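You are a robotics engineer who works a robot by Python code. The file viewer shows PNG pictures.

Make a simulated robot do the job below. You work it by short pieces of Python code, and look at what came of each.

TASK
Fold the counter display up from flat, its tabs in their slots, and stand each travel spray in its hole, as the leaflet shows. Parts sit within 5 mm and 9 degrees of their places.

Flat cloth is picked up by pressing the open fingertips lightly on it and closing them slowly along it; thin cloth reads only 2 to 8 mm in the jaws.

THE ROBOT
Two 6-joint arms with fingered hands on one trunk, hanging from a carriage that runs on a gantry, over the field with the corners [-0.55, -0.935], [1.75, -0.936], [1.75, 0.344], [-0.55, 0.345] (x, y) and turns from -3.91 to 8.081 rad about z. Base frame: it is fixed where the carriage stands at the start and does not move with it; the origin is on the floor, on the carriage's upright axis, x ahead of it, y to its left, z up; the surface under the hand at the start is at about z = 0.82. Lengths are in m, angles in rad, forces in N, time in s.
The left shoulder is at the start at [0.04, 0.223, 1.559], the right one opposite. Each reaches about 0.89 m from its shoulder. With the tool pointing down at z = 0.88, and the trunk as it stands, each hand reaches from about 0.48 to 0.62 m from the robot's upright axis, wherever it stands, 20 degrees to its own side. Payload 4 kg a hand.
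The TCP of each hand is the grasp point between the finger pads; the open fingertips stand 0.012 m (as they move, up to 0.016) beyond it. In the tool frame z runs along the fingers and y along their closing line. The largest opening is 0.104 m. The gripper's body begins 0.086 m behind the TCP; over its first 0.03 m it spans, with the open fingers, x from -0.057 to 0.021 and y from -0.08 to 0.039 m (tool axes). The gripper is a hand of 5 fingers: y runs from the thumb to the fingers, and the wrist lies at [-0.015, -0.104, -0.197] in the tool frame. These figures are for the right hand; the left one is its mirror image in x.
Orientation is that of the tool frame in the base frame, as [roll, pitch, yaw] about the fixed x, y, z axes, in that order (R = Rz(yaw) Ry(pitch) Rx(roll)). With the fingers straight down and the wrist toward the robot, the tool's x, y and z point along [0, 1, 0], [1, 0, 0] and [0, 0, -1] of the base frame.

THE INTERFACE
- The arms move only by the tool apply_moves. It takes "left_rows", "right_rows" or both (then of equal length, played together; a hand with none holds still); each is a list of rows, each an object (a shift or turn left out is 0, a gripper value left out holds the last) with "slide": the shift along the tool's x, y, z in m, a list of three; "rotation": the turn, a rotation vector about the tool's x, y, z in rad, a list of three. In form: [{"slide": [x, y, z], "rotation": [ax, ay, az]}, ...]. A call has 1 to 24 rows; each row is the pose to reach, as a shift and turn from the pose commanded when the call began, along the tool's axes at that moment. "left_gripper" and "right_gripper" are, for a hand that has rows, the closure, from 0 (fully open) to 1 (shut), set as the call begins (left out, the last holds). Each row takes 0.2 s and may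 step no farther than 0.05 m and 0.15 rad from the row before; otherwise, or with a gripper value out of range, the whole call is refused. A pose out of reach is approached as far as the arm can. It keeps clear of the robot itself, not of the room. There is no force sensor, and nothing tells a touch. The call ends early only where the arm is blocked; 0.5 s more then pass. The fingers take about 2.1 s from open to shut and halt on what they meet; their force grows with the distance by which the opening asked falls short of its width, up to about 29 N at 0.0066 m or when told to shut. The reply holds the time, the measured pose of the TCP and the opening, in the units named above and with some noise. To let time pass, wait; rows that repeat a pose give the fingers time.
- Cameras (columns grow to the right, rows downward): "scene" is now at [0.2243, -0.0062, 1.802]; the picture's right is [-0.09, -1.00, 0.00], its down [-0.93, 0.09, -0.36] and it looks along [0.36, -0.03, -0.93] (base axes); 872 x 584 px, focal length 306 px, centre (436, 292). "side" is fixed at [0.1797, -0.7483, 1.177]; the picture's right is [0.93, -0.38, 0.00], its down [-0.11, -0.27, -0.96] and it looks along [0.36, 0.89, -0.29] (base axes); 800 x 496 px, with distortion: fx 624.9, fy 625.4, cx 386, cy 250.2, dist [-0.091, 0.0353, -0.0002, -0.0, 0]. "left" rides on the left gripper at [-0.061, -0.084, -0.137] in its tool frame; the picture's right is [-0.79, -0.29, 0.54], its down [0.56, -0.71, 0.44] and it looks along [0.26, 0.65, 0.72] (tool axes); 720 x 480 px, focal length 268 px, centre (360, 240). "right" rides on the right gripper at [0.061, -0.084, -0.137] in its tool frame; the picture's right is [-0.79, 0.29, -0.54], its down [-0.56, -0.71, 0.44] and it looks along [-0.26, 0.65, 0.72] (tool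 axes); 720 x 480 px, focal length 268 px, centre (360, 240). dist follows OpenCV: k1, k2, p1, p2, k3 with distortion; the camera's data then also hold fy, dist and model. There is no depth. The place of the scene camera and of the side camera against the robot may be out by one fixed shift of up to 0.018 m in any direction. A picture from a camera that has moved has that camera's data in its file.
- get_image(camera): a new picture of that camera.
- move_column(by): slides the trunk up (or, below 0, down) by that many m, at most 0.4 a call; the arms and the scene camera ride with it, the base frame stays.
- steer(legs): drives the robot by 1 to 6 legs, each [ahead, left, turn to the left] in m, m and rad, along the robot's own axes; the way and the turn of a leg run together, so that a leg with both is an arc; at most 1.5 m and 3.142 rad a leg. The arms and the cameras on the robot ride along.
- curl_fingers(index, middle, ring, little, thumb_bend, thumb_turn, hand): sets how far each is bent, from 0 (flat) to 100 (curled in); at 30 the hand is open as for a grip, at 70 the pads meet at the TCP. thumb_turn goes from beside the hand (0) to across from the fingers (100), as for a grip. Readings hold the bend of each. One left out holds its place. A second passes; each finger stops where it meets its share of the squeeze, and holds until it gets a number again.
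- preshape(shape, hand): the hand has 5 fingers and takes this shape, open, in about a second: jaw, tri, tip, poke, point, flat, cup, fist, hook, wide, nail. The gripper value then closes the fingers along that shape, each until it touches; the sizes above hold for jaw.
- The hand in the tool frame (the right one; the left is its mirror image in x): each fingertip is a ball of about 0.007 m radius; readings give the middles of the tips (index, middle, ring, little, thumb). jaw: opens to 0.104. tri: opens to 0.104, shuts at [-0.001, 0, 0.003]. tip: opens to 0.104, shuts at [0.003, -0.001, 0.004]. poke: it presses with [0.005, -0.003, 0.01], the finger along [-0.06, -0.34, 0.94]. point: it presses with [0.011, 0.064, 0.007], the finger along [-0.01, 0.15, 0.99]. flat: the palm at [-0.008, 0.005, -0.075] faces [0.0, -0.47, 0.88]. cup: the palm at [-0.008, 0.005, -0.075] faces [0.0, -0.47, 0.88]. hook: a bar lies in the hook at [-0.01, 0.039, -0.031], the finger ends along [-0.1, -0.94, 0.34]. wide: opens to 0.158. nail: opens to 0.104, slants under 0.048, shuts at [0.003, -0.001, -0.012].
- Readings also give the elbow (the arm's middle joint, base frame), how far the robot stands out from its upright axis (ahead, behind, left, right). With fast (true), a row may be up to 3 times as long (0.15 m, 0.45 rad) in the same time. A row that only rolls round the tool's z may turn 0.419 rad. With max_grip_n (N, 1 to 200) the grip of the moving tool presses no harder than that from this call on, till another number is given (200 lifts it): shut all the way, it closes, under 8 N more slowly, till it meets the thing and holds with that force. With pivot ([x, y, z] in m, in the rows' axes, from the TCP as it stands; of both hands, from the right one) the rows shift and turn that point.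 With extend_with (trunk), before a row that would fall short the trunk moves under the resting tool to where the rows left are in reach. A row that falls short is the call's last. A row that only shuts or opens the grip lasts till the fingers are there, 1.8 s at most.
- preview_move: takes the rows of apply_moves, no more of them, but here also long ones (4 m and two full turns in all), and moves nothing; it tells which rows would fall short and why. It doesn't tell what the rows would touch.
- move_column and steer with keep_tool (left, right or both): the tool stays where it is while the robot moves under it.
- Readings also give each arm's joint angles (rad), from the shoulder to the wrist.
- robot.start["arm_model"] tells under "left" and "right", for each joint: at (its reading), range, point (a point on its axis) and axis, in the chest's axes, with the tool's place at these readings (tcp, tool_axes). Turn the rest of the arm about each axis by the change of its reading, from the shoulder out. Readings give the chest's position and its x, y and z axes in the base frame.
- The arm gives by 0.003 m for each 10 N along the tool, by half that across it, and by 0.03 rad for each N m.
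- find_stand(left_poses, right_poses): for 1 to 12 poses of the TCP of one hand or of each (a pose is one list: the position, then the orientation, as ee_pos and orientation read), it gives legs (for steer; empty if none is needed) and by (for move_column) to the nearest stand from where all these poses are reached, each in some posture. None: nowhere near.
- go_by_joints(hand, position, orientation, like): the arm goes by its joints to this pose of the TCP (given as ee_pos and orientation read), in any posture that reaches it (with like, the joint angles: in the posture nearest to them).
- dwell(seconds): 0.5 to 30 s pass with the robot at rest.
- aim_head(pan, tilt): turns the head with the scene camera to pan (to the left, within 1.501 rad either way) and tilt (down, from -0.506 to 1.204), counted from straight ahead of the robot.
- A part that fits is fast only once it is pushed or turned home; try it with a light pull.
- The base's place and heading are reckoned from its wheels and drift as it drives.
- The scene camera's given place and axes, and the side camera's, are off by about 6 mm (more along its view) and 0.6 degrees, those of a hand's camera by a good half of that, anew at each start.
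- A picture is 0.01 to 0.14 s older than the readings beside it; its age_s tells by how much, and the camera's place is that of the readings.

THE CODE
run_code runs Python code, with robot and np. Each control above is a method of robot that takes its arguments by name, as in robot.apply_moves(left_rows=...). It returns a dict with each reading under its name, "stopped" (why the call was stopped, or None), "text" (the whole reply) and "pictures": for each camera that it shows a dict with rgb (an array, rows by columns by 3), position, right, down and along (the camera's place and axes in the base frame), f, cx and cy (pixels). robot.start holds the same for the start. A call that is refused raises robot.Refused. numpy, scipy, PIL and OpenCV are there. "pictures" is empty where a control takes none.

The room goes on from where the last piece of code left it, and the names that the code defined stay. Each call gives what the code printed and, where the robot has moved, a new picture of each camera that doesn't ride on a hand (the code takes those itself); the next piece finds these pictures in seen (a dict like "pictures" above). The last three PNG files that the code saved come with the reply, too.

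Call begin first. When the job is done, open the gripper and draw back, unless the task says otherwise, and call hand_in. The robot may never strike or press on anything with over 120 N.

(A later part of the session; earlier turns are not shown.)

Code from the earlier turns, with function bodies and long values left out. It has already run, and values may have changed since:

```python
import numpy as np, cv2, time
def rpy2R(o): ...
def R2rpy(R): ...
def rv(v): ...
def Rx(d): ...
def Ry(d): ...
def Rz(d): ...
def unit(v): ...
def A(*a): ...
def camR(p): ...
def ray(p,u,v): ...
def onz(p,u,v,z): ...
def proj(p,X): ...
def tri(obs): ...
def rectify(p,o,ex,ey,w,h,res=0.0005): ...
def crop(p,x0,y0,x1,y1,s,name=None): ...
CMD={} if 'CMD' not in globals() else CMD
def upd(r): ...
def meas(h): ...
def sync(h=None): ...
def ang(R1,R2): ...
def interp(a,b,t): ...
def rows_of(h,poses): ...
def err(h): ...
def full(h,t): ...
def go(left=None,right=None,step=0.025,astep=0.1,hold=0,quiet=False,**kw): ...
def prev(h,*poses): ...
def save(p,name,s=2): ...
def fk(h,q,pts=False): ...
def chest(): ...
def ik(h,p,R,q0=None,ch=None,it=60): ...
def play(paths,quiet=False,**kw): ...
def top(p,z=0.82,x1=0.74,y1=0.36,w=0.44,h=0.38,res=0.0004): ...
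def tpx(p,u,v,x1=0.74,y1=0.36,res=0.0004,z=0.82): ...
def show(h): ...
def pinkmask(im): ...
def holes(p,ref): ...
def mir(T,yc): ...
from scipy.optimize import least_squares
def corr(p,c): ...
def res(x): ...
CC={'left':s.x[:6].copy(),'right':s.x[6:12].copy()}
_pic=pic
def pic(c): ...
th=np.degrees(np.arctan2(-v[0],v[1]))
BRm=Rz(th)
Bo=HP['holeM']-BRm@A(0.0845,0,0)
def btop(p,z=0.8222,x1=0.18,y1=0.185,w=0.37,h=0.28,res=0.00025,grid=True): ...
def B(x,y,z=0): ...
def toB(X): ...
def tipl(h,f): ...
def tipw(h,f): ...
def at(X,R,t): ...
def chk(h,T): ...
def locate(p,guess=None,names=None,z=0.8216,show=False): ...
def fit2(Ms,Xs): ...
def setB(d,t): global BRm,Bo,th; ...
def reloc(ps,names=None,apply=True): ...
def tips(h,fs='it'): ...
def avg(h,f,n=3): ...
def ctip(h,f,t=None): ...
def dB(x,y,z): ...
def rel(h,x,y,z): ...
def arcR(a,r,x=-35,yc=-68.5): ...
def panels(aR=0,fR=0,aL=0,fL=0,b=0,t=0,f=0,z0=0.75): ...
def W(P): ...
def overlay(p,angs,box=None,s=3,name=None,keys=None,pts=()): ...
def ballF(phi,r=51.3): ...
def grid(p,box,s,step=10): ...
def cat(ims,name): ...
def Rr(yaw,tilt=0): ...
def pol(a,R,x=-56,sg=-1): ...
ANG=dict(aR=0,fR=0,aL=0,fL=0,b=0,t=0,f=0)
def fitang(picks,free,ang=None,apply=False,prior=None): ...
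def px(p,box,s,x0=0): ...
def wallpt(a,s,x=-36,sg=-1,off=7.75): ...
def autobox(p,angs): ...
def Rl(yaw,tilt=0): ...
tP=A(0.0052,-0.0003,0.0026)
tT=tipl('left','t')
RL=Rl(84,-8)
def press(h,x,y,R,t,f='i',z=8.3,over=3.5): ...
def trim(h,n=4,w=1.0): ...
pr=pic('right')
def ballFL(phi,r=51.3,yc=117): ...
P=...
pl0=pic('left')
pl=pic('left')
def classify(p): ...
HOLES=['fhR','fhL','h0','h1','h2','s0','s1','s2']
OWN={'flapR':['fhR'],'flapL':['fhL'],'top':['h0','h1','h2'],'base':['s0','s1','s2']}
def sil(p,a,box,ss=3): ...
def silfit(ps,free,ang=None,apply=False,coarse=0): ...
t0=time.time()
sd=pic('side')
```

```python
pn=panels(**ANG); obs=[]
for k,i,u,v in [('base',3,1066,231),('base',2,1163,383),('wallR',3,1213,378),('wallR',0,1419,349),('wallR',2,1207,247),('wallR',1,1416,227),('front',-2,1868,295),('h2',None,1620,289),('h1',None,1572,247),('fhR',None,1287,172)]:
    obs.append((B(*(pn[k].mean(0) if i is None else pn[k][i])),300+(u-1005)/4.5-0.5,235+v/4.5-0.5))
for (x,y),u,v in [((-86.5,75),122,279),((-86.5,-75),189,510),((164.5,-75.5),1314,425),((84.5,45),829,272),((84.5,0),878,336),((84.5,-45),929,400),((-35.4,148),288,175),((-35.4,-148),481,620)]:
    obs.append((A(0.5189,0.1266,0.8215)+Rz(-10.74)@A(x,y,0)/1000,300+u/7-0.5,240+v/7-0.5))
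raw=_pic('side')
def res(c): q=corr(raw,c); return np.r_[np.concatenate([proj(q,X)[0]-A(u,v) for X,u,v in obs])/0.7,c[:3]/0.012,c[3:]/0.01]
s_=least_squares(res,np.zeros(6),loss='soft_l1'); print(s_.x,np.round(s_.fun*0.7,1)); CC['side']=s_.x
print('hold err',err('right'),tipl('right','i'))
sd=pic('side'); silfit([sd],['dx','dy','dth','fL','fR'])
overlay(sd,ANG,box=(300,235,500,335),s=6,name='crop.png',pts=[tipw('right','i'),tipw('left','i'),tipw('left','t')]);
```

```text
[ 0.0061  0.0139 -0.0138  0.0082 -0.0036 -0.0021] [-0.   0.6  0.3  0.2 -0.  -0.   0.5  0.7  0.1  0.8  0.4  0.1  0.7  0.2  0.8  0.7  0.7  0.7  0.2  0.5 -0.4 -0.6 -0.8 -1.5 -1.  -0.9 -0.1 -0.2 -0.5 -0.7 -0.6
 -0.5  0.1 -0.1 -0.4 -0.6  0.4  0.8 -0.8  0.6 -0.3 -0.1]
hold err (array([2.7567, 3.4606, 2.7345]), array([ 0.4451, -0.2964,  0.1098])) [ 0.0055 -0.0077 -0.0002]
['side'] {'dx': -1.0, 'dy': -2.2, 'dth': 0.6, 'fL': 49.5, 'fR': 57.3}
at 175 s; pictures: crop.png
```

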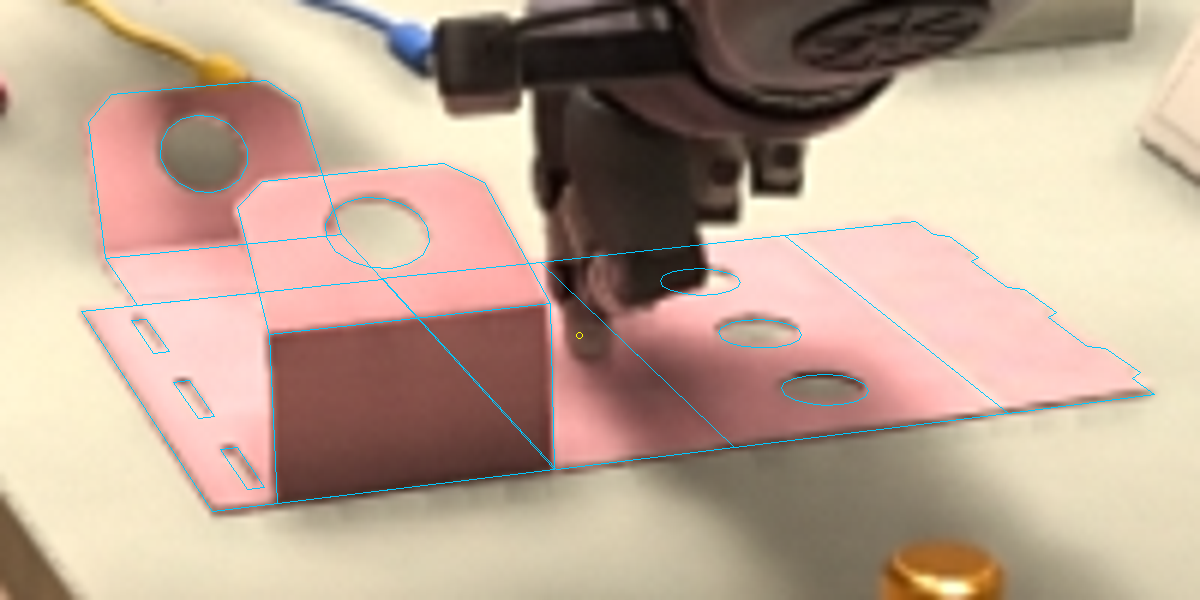

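```python
go(right=rel('right',0,0,10),step=0.004,quiet=True); go(right=rel('right',0,0,25),left=at(B(-45,190,100),RL,tT),quiet=True)
upd(robot.preshape(shape='point',hand='left')); upd(robot.curl_fingers(index=0,hand='left')); upd(robot.dwell(seconds=1.5)); show('left'); show('right')
tI=tipl('left','i')
go(left=at(B(-45,185,80),Rl(80,8),tI),hold=2,quiet=True); print(trim('left',w=0.7),trim('right',w=0.7))
pl=pic('left'); pr=pic('right'); sd=pic('side'); silfit([pl,pr,sd],['dx','dy','dth','fL','fR','aR'],apply=True); print(Bo,th)
Ps=[at(B(-45,175,14),Rl(75,10),tI),at(B(-45,140,14),Rl(75,10),tI),at(B(-36,75,36),Rl(88,4),tI),at(B(-36,58,30),Rl(88,4),tI)]
print(prev('left',*Ps)[:300]); print(chk('left',Ps[-1])); print(chk('right',at(B(28,-20,5),Rr(88,-20),tP)))
cat([overlay(pl,ANG,s=2.5),overlay(pr,ANG,box=(40,60,460,420),s=2.2)],'crop.png')
```

```text
left fingers [0.0, 100.0, 100.0, 100.0, 99.0, 88.0] 0.0495 [[-15.1, 95.5, -24.8], [10.3, -7.1, -56.4], [25.6, -10.0, -63.4], [42.2, -11.5, -67.1], [-18.5, 31.2, -26.7]]
right poke [72.0, 93.0, 95.0, 96.0, 100.0, 100.0] 0.0 [[5.4, -1.9, 2.1], [-10.2, -3.1, -47.5], [-25.6, -6.7, -55.3], [-42.3, -11.1, -62.2], [5.5, -4.2, -41.0]]
[-0.3404  0.6681 -3.1324] [-0.9433 -0.4394 -0.9655]
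['left', 'right', 'side'] {'dx': -1.5, 'dy': -1.0, 'dth': 0.3, 'fL': 45.0, 'fR': 58.8, 'aR': 96.5}
[0.5118 0.0997 0.8216] -3.2961450743493135
every row is in reach
left fingertips at the last pose, as now bent (base frame): [[0.48, 0.16, 0.852], [0.507, 0.26, 0.891], [0.523, 0.262, 0.897], [0.539, 0.263, 0.901], [0.478, 0.225, 0.858]]
left q=[ 0.4  -0.1   0.    1.24  0.48 -1.63 -1.52] e=0.0000 elbow=[0.2  0.31 1.08] wrist=[0.51 0.35 1.04]
right q=[ 0.58 -0.08  0.    0.83  0.94 -1.36 -1.63] e=0.0000 elbow=[ 0.25 -0.08  1.11] wrist=[ 0.54 -0.09  0.98]
at 183 s; pictures: scene, side, crop.png
```

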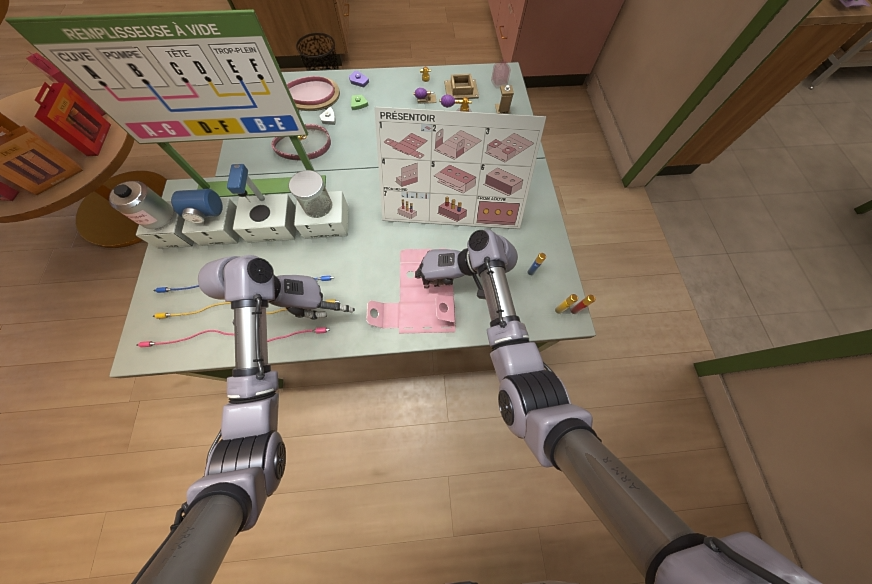

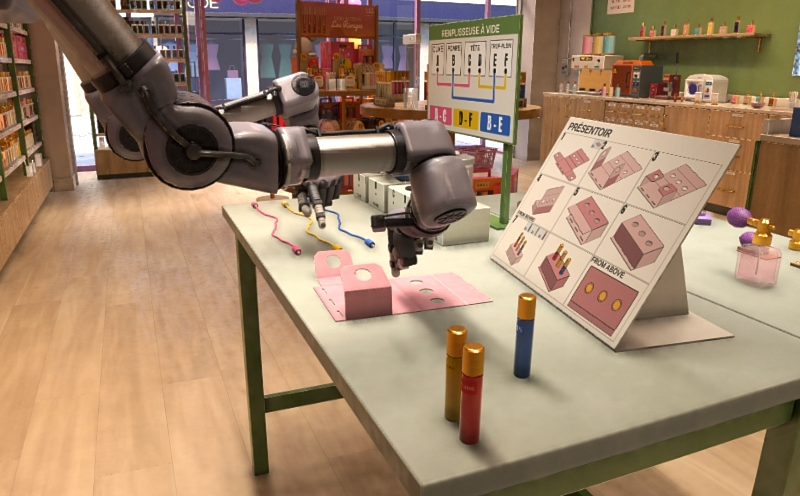

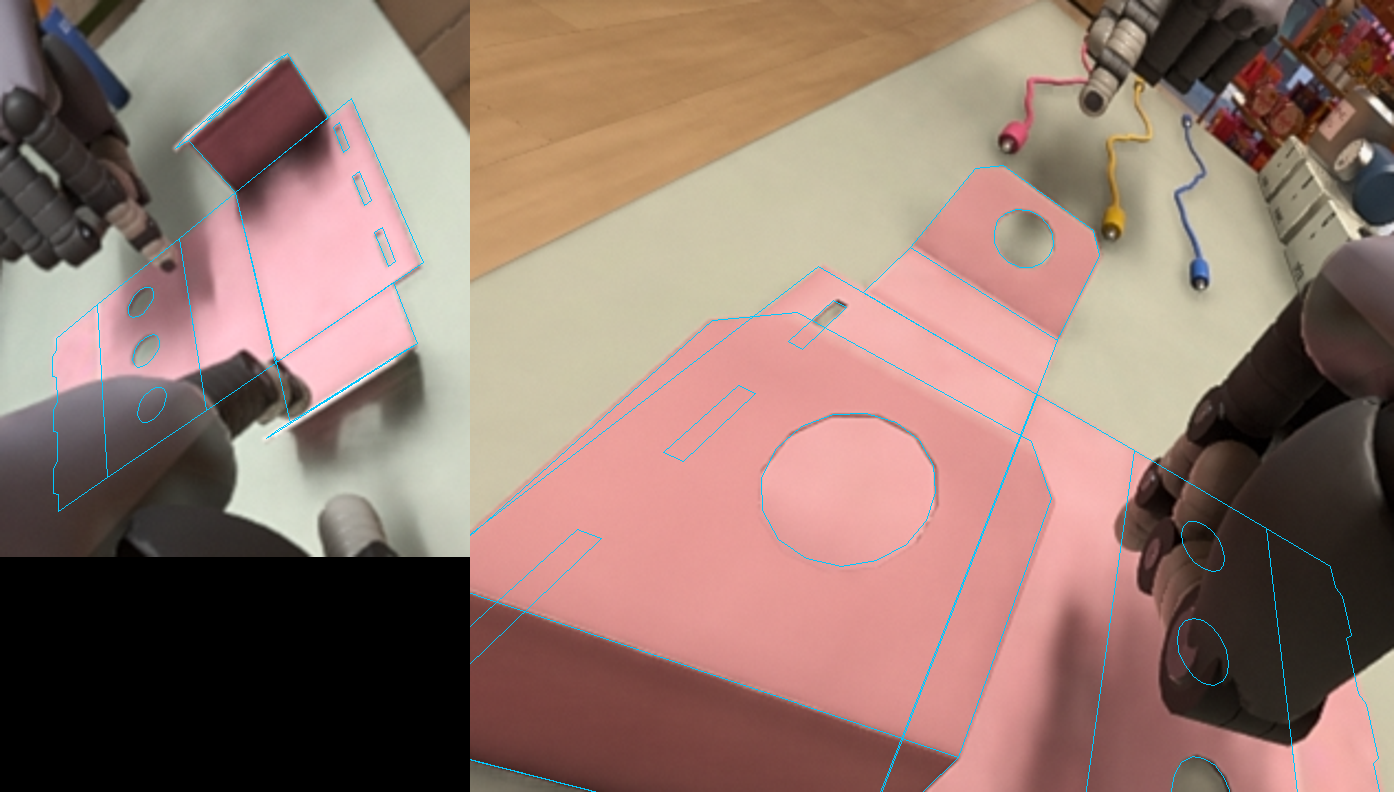

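```python
RR=Rr(88,-19); press('right',29,-12,RR,tP,over=3)
def polL(a,R,x=-14): return pol(a,R,x,1)
RL=Rl(88,10)
go(left=at(B(-14,180,45),RL,tI),quiet=True); go(left=at(B(-14,172,17),RL,tI),step=0.012,hold=1,quiet=True); print(tips('left'))
go(left=at(B(-14,143,13.5),RL,tI),step=0.007,hold=1,quiet=True); print(tips('left'))
ims=[]
for seg in [[13,17,22,27],[33,39,45,51],[57,63,69,74]]:
    play({'left':[at(polL(a,66),Rl(88,10-8*(a-10)/64),tI) for a in seg]},quiet=True)
    pl=pic('left'); print(np.round(ctip('left','i',tI),1),tips('left','i'),np.round(tipl('left','i')*1000,1),'R',np.round(tipl('right','i')*1000,1))
    ims.append(crop(pl,330,150,530,380,2.8))
cat(ims,'crop.png'); pr=pic('right'); sd=pic('side'); silfit([pl,pr,sd],['dx','dy','dth','fL','aL'],dict(ANG,aL=55,fL=55))
```

```text
press right [ 31.5 -13.5   7.6] [ 1.9 -0.6  2.8] [ 4.6 -1.4  2.8]
i=[-14.8 173.4  17. ] t=[-20.6 236.3  29.9]
i=[-12.5 144.1  13.7] t=[-18.5 206.9  26.6]
[-14.  133.8  30.7] i=[-14.5 138.   28.3] [-14.7  93.9 -22.3] R [ 4.9 -0.3  3.6]
[-14.  116.5  52. ] i=[-12.6 120.9  49.6] [-15.1  92.2 -20.7] R [6.7 2.6 3.8]
[-14.   93.2  64.2] i=[-12.1  91.5  68.7] [-15.6  98.7 -28.8] R [6.1 1.6 4.6]
['left', 'right', 'side'] {'dx': 1.8, 'dy': 1.8, 'dth': 0.1, 'fL': 83.5, 'aL': 32.0}
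at 195 s; pictures: scene, side, crop.png
```

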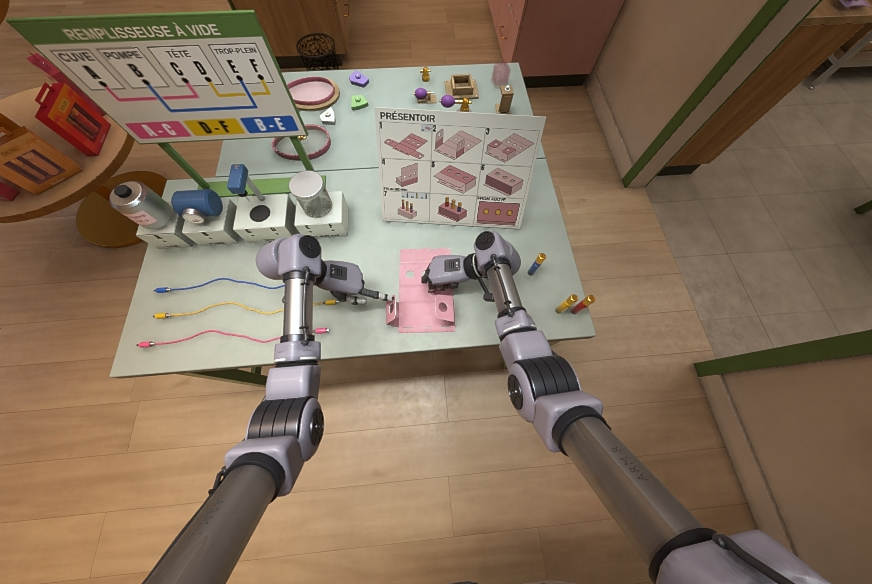

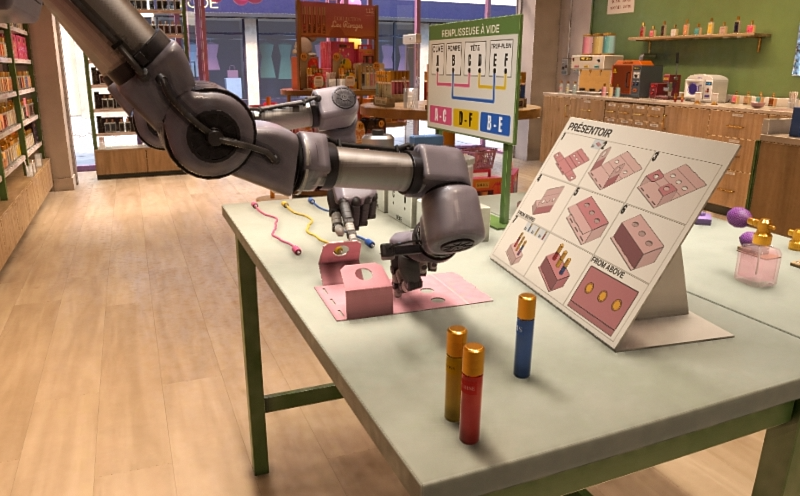

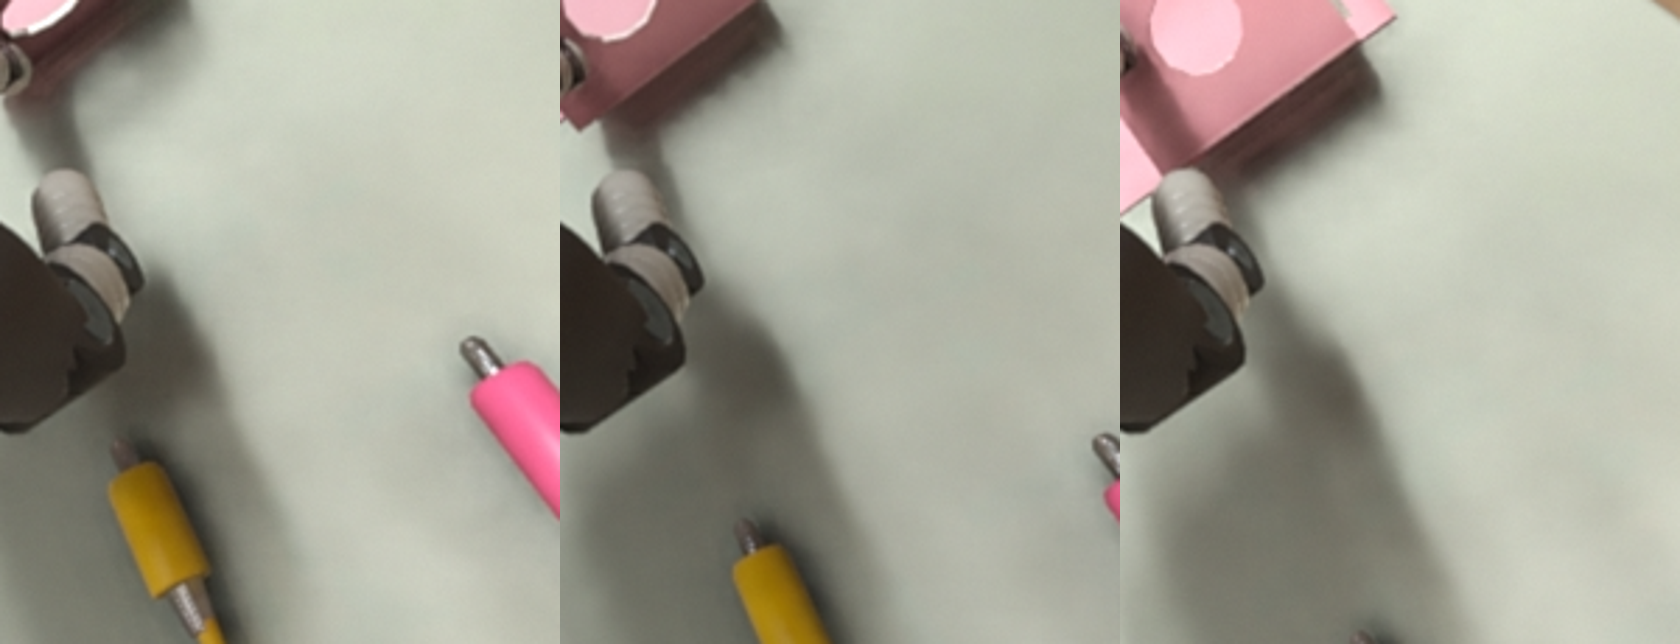

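```python
a=dict(ANG,aL=34,fL=85)
ims=[overlay(pl,a,box=(280,40,460,260),s=3,pts=[tipw('left','i')]),overlay(pr,a,box=(200,40,400,260),s=3,pts=[tipw('left','i')])]
play({'left':[at(polL(a_,R),Rl(88,4),tI) for a_,R in [(68,68),(60,70),(52,72),(44,76),(38,84)]]},quiet=True)
go(left=at(B(-40,165,75),Rl(85,6),tI),hold=2,quiet=True); show('left')
pl=pic('left');pr=pic('right'); sd=pic('side'); silfit([pl,pr,sd],['dx','dy','dth','fL','aL'],dict(ANG,aL=15,fL=55),apply=True)
ims.append(overlay(pl,ANG,box=(280,60,500,330),s=2.5)); cat(ims,'crop.png')
```

```text
left fingers [0.0, 100.0, 100.0, 100.0, 99.0, 88.0] 0.0494 [[-14.6, 96.3, -24.2], [10.3, -7.1, -56.4], [25.6, -10.0, -63.4], [42.2, -11.5, -67.1], [-18.5, 31.2, -26.7]]
['left', 'right', 'side'] {'dx': 2.0, 'dy': 2.0, 'dth': 0.1, 'fL': 56.0, 'aL': 23.0}
at 198 s; pictures: scene, side, crop.png
```

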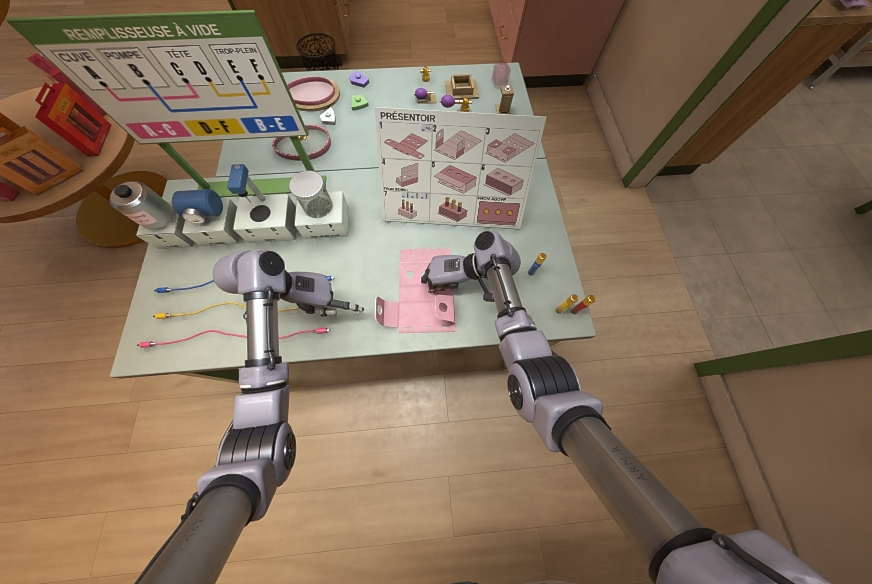

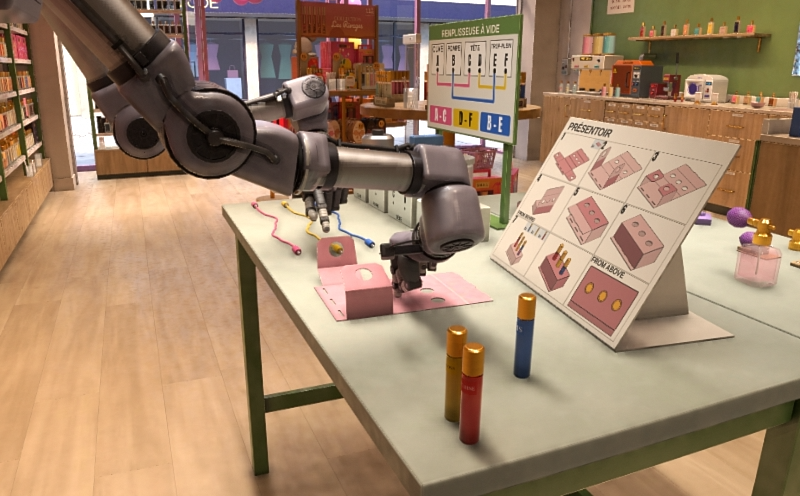

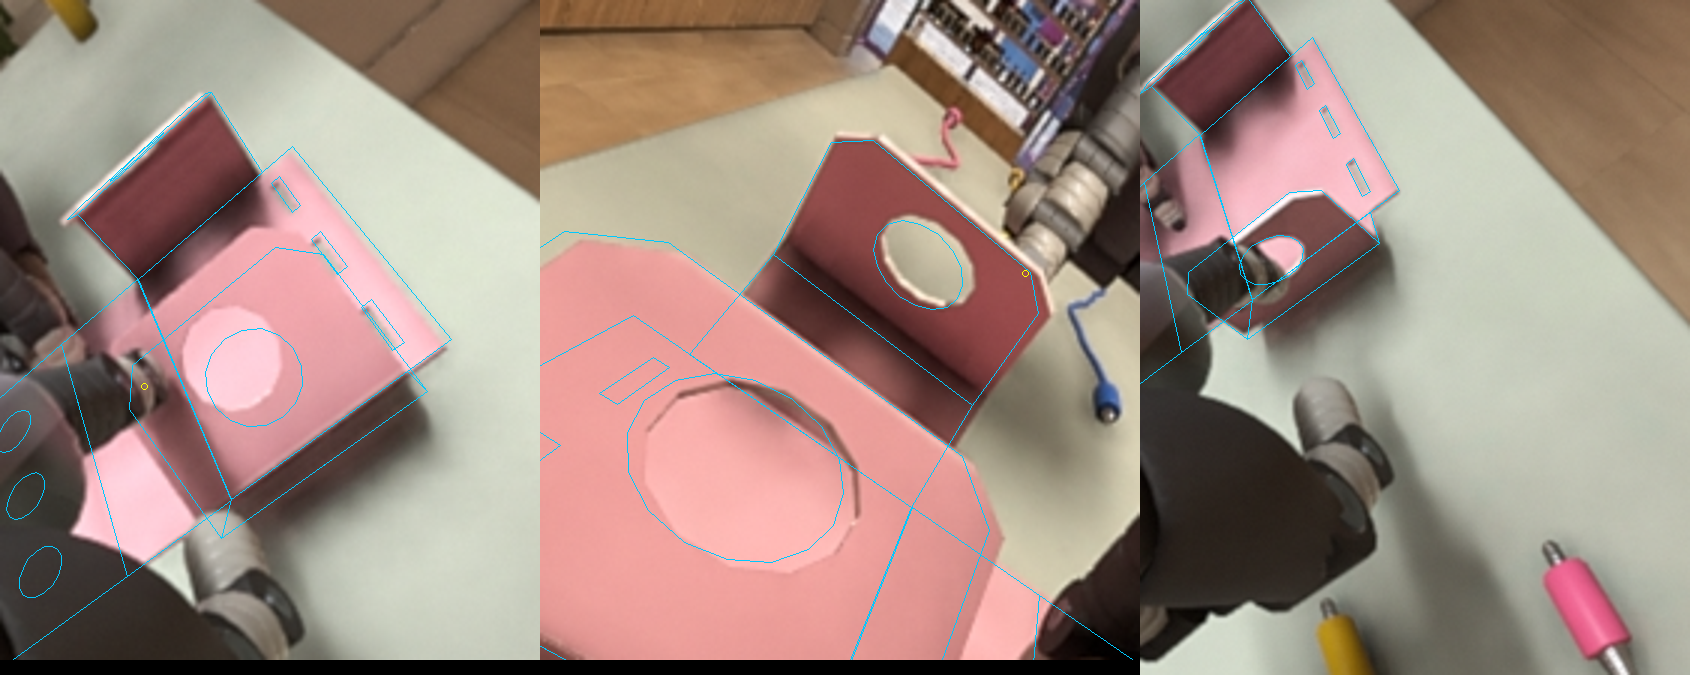

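```python
def wallL(a,s,x=-28): return wallpt(a,s,x,1)
go(left=at(B(-28,150,30),Rl(88,10),tI),step=0.015,quiet=True)
go(left=at(B(-28,132,11),Rl(88,10),tI),step=0.008,hold=1,quiet=True); print(tips('left'))
go(left=at(B(-28,116,10.5),Rl(88,10),tI),step=0.005,quiet=True)
def RLa(a): return Rl(88,10-4*min(1,max(0,(a-30)/60)))
fwd=[]
for seg in [[(30,35),(37,34),(45,33),(53,32)],[(61,31),(69,30),(77,29),(85,28)],[(93,27),(100,26.5),(106,26)],[(111,25.5),(115,25)]]:
    P=[at(wallL(a,s_),RLa(a),tI) for a,s_ in seg]; fwd+=P
    play({'left':P},quiet=True)
    print(seg[-1],np.round(ctip('left','i',tI),1),tips('left','i'),np.round(tipl('left','i')*1000,1),'R',np.round(tipl('right','i')*1000,1))
pl=pic('left');pr=pic('right'); sd=pic('side'); a=silfit([pl,pr,sd],['dx','dy','dth','fL','aL'],dict(ANG,aL=118),apply=True)
cat([overlay(pl,ANG,box=(260,60,460,300),s=3,pts=[tipw('left','i')]),overlay(pr,ANG,box=(180,80,400,320),s=3,pts=[tipw('left','i')]),overlay(sd,ANG,box=(305,225,405,330),s=6,pts=[tipw('left','i')])],'crop.png')
```

```text
i=[-28.2 132.3   9.9] t=[-34.2 195.8  23.6]
(53, 32) [-28.  100.4  21.6] i=[-27.3 101.7  22.1] [-15.2  95.9 -25.2] R [5.8 2.2 3.5]
(85, 28) [-28.   85.2  28. ] i=[-28.4  78.9  36. ] [-16.6 101.6 -31.1] R [6.  3.2 4. ]
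(106, 26) [-28.   75.3  27.9] i=[-29.2  69.4  37.8] [-16.6 102.1 -33. ] R [5.7 1.9 4.2]
(115, 25) [-28.   71.5  26.7] i=[-28.2  74.2  23.4] [-15.4  94.1 -20.7] R [5.7 1.9 4.2]
['left', 'right', 'side'] {'dx': 0.5, 'dy': -1.0, 'dth': 0.1, 'fL': 48.0, 'aL': 113.0}
at 206 s; pictures: scene, side, crop.png
```

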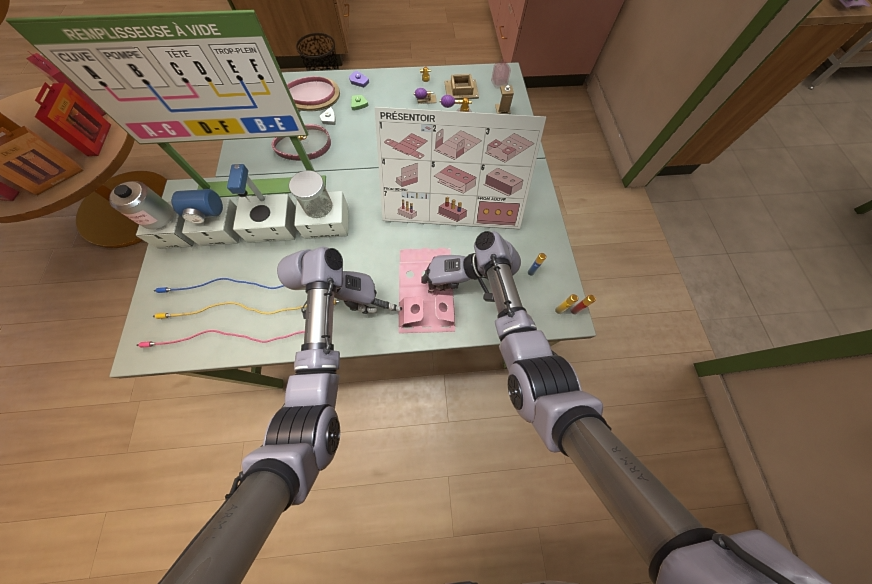

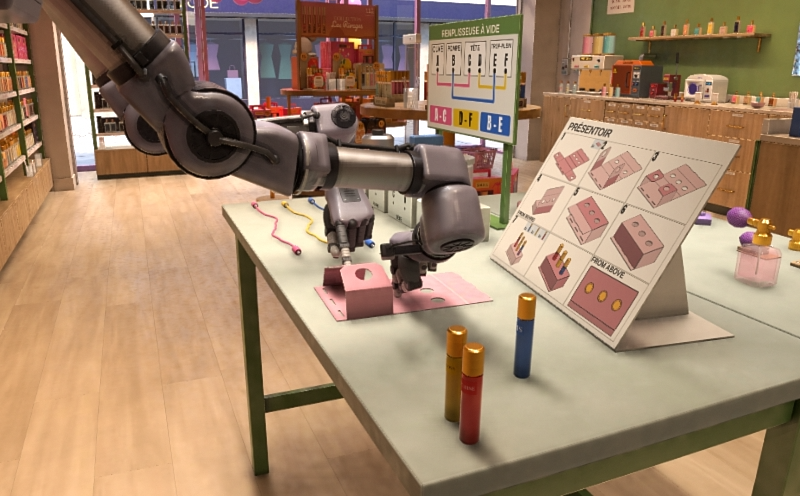

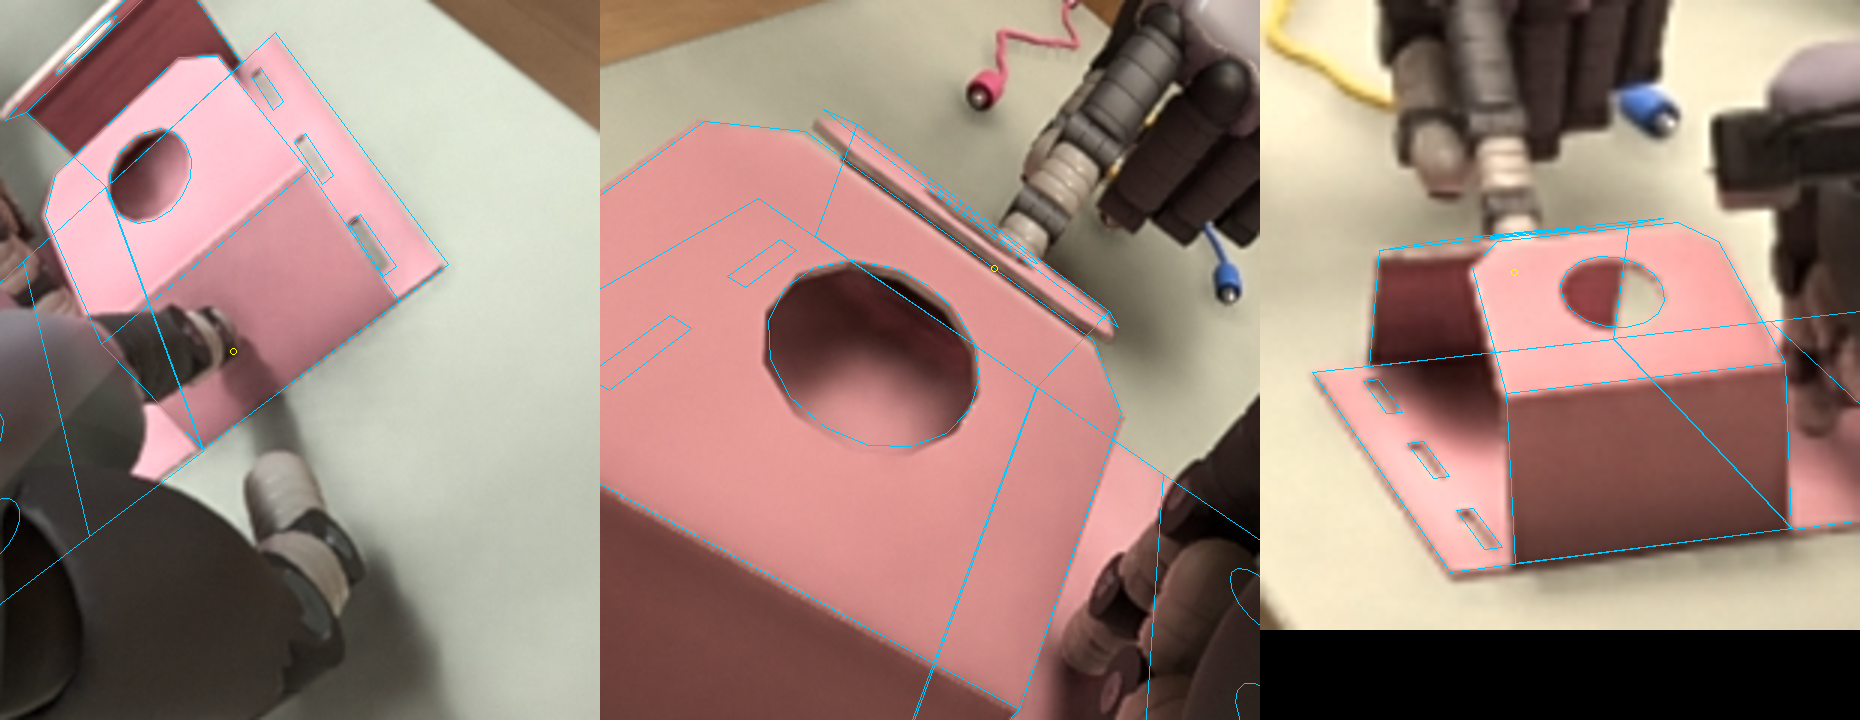

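```python
for a_ in [122,128]:
    go(left=at(wallL(a_,25),RLa(a_),tI),step=0.002,hold=1,quiet=True)
    pl=pic('left');pr=pic('right'); sd=pic('side'); print(np.round(ctip('left','i',tI),1),tips('left','i'))
    a=silfit([pl,pr,sd],['dx','dy','dth','fL','aL'],dict(ANG,aL=ANG['aL']+6,fL=54),apply=True)
    if a['aL']>124: break
cat([overlay(pl,ANG,box=(260,60,460,300),s=3,pts=[tipw('left','i')]),overlay(pr,ANG,box=(180,80,400,320),s=3,pts=[tipw('left','i')]),overlay(sd,ANG,box=(305,225,405,330),s=6,pts=[tipw('left','i')])],'crop.png')
```

```text
[-28.   68.3  26.1] i=[-28.3  74.4  20.8]
['left', 'right', 'side'] {'dx': -0.2, 'dy': 0.0, 'dth': 0.0, 'fL': 50.5, 'aL': 123.0}
[-28.   65.7  25.2] i=[-27.9  60.6  34.2]
['left', 'right', 'side'] {'dx': -0.2, 'dy': 0.2, 'dth': 0.0, 'fL': 53.0, 'aL': 126.0}
at 209 s; pictures: scene, side, crop.png
```

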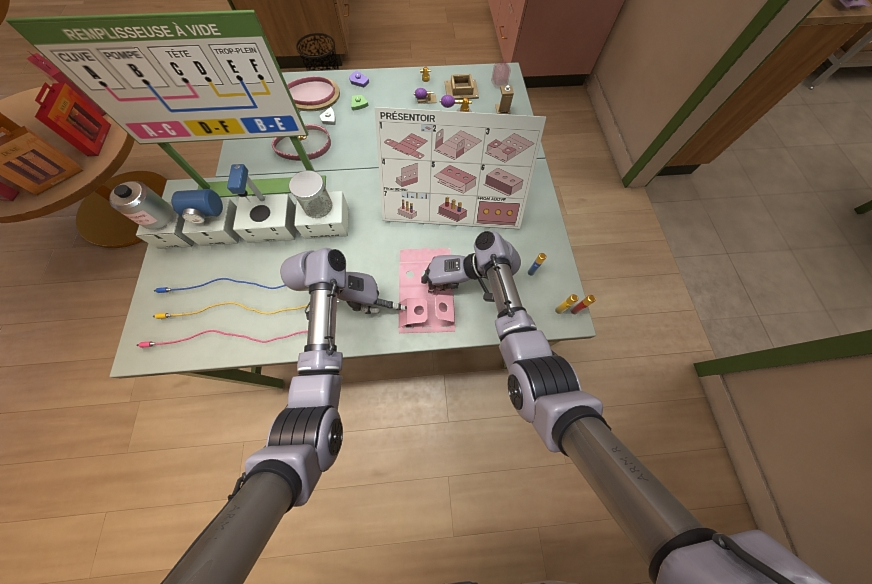

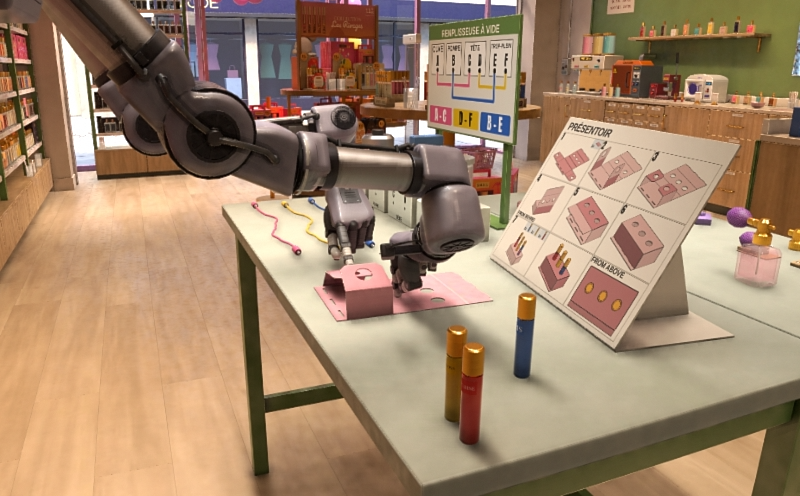

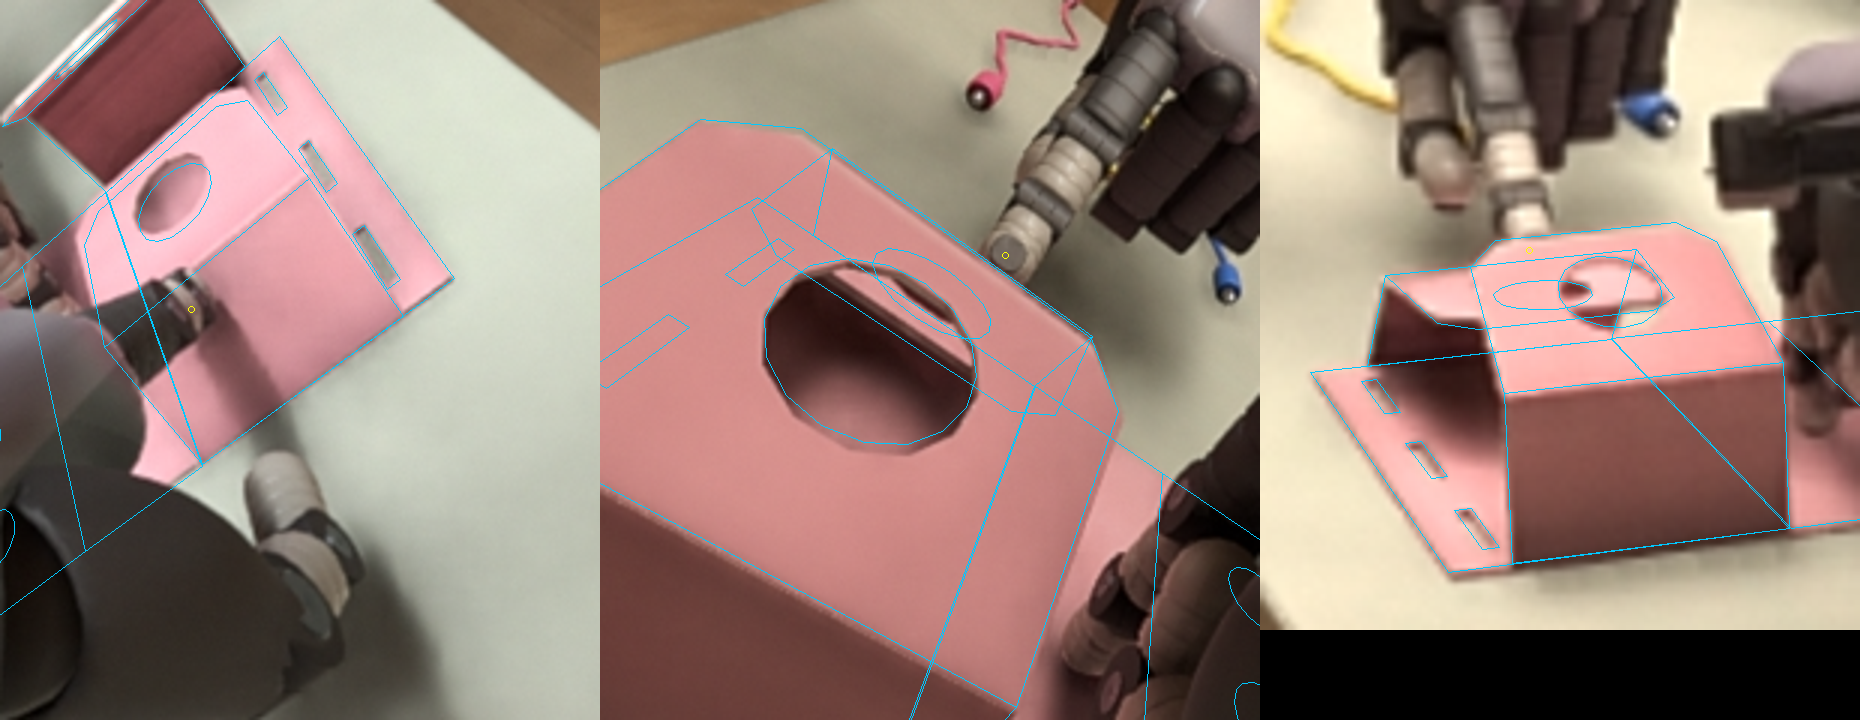

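```python
go(left=rel('left',0,32,4),step=0.008,quiet=True)
go(left=at(B(-40,135,75),Rl(85,6),tI),right=rel('right',0,0,12),step=0.015,quiet=True)
go(right=rel('right',0,-15,40),hold=2,quiet=True)
pl=pic('left');pr=pic('right'); sd=pic('side'); show('left')
silfit([pl,pr,sd],['dx','dy','dth','fL','aL','aR','fR'],dict(ANG,aL=88,fL=52),apply=True); print(Bo,th)
cat([overlay(pl,ANG,box=(280,60,480,330),s=2.7),overlay(pr,ANG,box=(60,100,400,400),s=2.2),overlay(sd,ANG,box=(305,225,405,330),s=6)],'crop.png')
```

```text
left fingers [0.0, 100.0, 100.0, 100.0, 99.0, 88.0] 0.0498 [[-15.7, 96.1, -25.5], [10.3, -7.1, -56.4], [25.6, -10.0, -63.4], [42.2, -11.5, -67.1], [-18.5, 31.2, -26.7]]
['left', 'right', 'side'] {'dx': -0.2, 'dy': 2.2, 'dth': 0.1, 'fL': 49.0, 'aL': 90.5, 'aR': 95.5, 'fR': 58.8}
[0.5138 0.1031 0.8216] -2.8461450743493137
at 214 s; pictures: scene, side, crop.png
```

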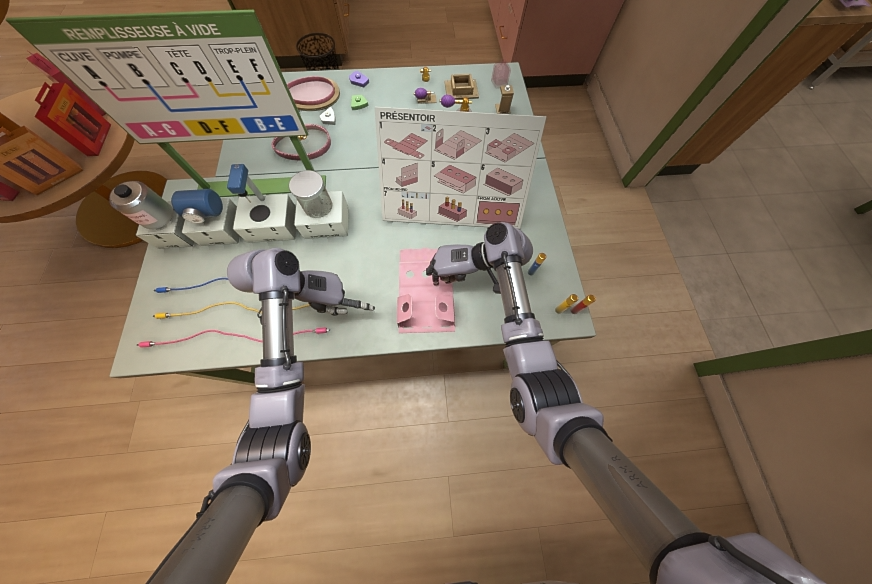

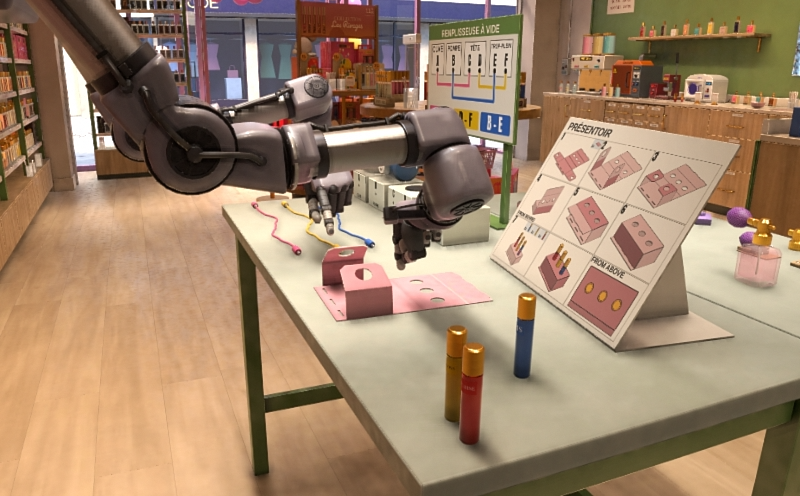

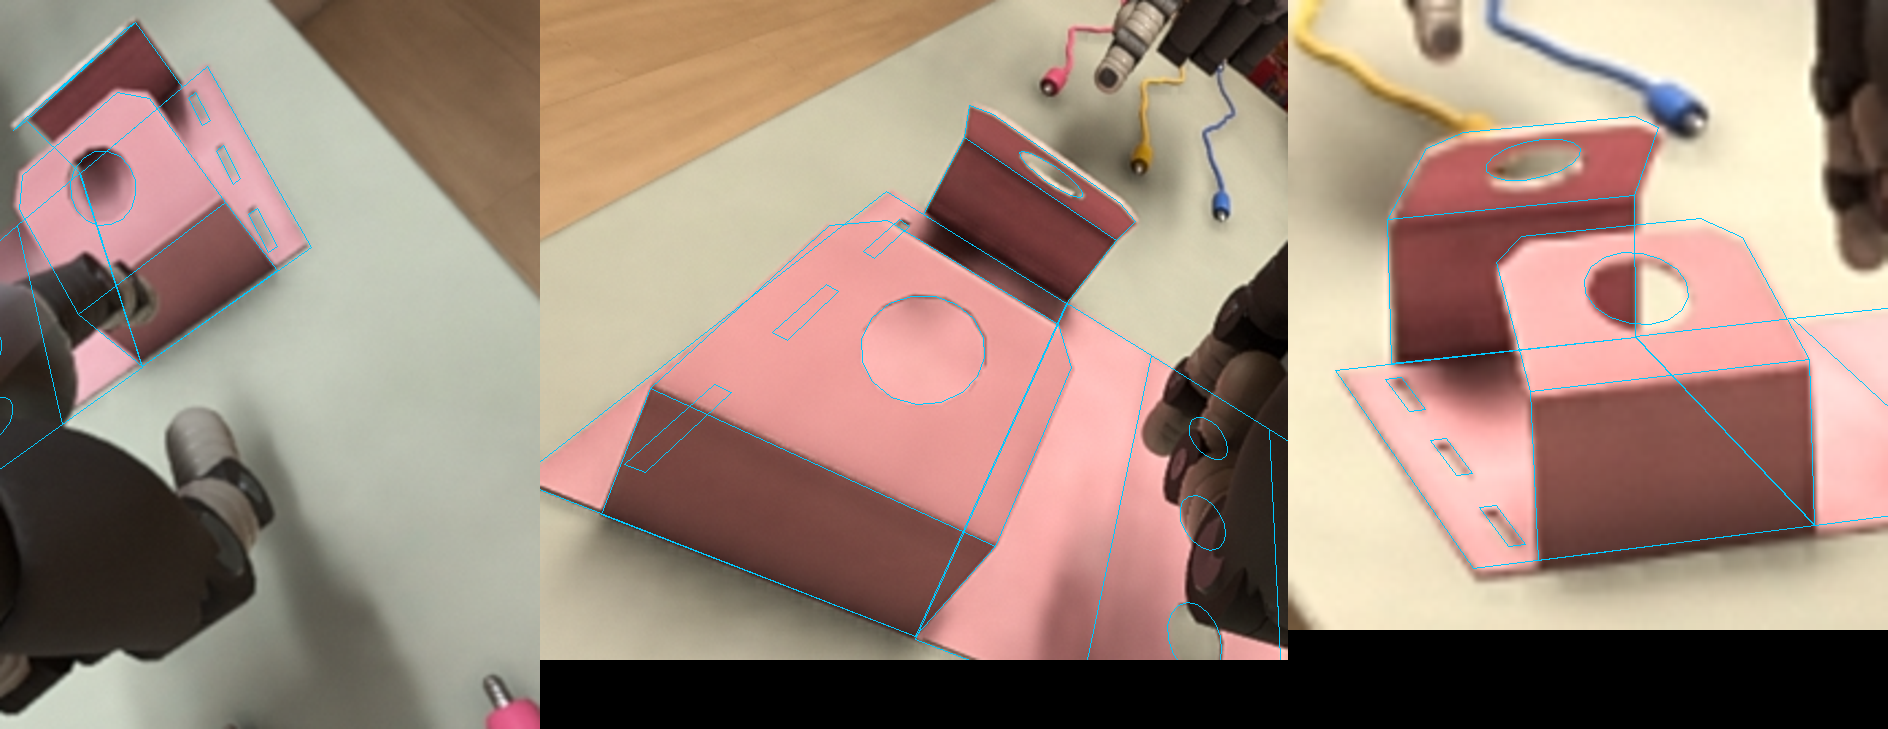

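```python
def logtips(h,fs,n=8):
    for i in range(n):
        upd(robot.dwell(seconds=0.5)); print(' ',np.round(err(h)[0],1),[np.round(tipl(h,f)*1000,1).tolist() for f in fs])
go(right=at(B(20,-125,70),Rr(80,0),tP),quiet=True)
go(right=at(B(20,-125,18),Rr(80,0),tP),hold=1,quiet=True); print(trim('right',w=0.7))
go(right=at(B(20,-125,5.5),Rr(80,0),tP),step=0.004,quiet=True); print('poke'); logtips('right','i',6)
go(right=at(B(20,-125,45),Rr(80,0),tP),quiet=True)
upd(robot.preshape(shape='tip',hand='right')); play({'right':[CMD['right']]*10},quiet=True,right_gripper=1.0,max_grip_n=10); show('right')
tC=(tipl('right','i')+tipl('right','t'))/2
go(right=at(B(20,-125,18),Rr(80,0),tC),hold=1,quiet=True)
go(right=at(B(20,-125,5.5),Rr(80,0),tC),step=0.004,quiet=True); print('tip'); logtips('right','it',6)
pr=pic('right'); pl=pic('left'); sd=pic('side')
go(right=at(B(20,-125,70),Rr(80,0),tC),quiet=True)
cat([crop(pr,260,180,480,420,3),crop(sd,340,200,500,360,4.5)],'crop.png')
```

```text
[ 1.1418 -0.264  -1.5   ]
poke
  [-0.6 -1.4  2.1] [[5.1, -0.8, 3.0]]
  [0.  0.3 1.5] [[4.1, -1.3, 2.2]]
  [0.  0.1 1.3] [[4.1, -1.3, 2.2]]
  [-0.1 -0.2  1.4] [[4.1, -1.3, 2.2]]
  [-0.5 -1.4  1.4] [[5.0, -0.1, 3.6]]
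  [-0.5 -1.1  1.5] [[5.4, -0.7, 3.1]]
right tip [71.0, 100.0, 100.0, 100.0, 70.0, 100.0] 0.0002 [[5.0, 0.0, 3.5], [-9.8, -2.8, -57.7], [-26.9, -4.0, -66.5], [-43.3, -6.7, -70.4], [-2.1, -5.7, 2.0]]
tip
  [ 0.7 -0.2  2.4] [[5.9, 0.9, 3.6], [-1.1, -5.5, 2.3]]
  [ 0.7 -0.2  2.4] [[5.9, 0.9, 3.6], [-1.1, -5.5, 2.3]]
  [ 0.7 -0.2  2.4] [[5.9, 0.9, 3.6], [-1.1, -5.5, 2.3]]
  [ 0.7 -0.2  2.4] [[5.9, 0.9, 3.6], [-1.1, -5.5, 2.3]]
  [ 0.7 -0.2  2.4] [[5.9, 0.9, 3.6], [-1.1, -5.5, 2.3]]
  [ 0.7 -0.2  2.4] [[5.9, 0.9, 3.6], [-1.1, -5.5, 2.3]]
at 234 s; pictures: scene, side, crop.png
```

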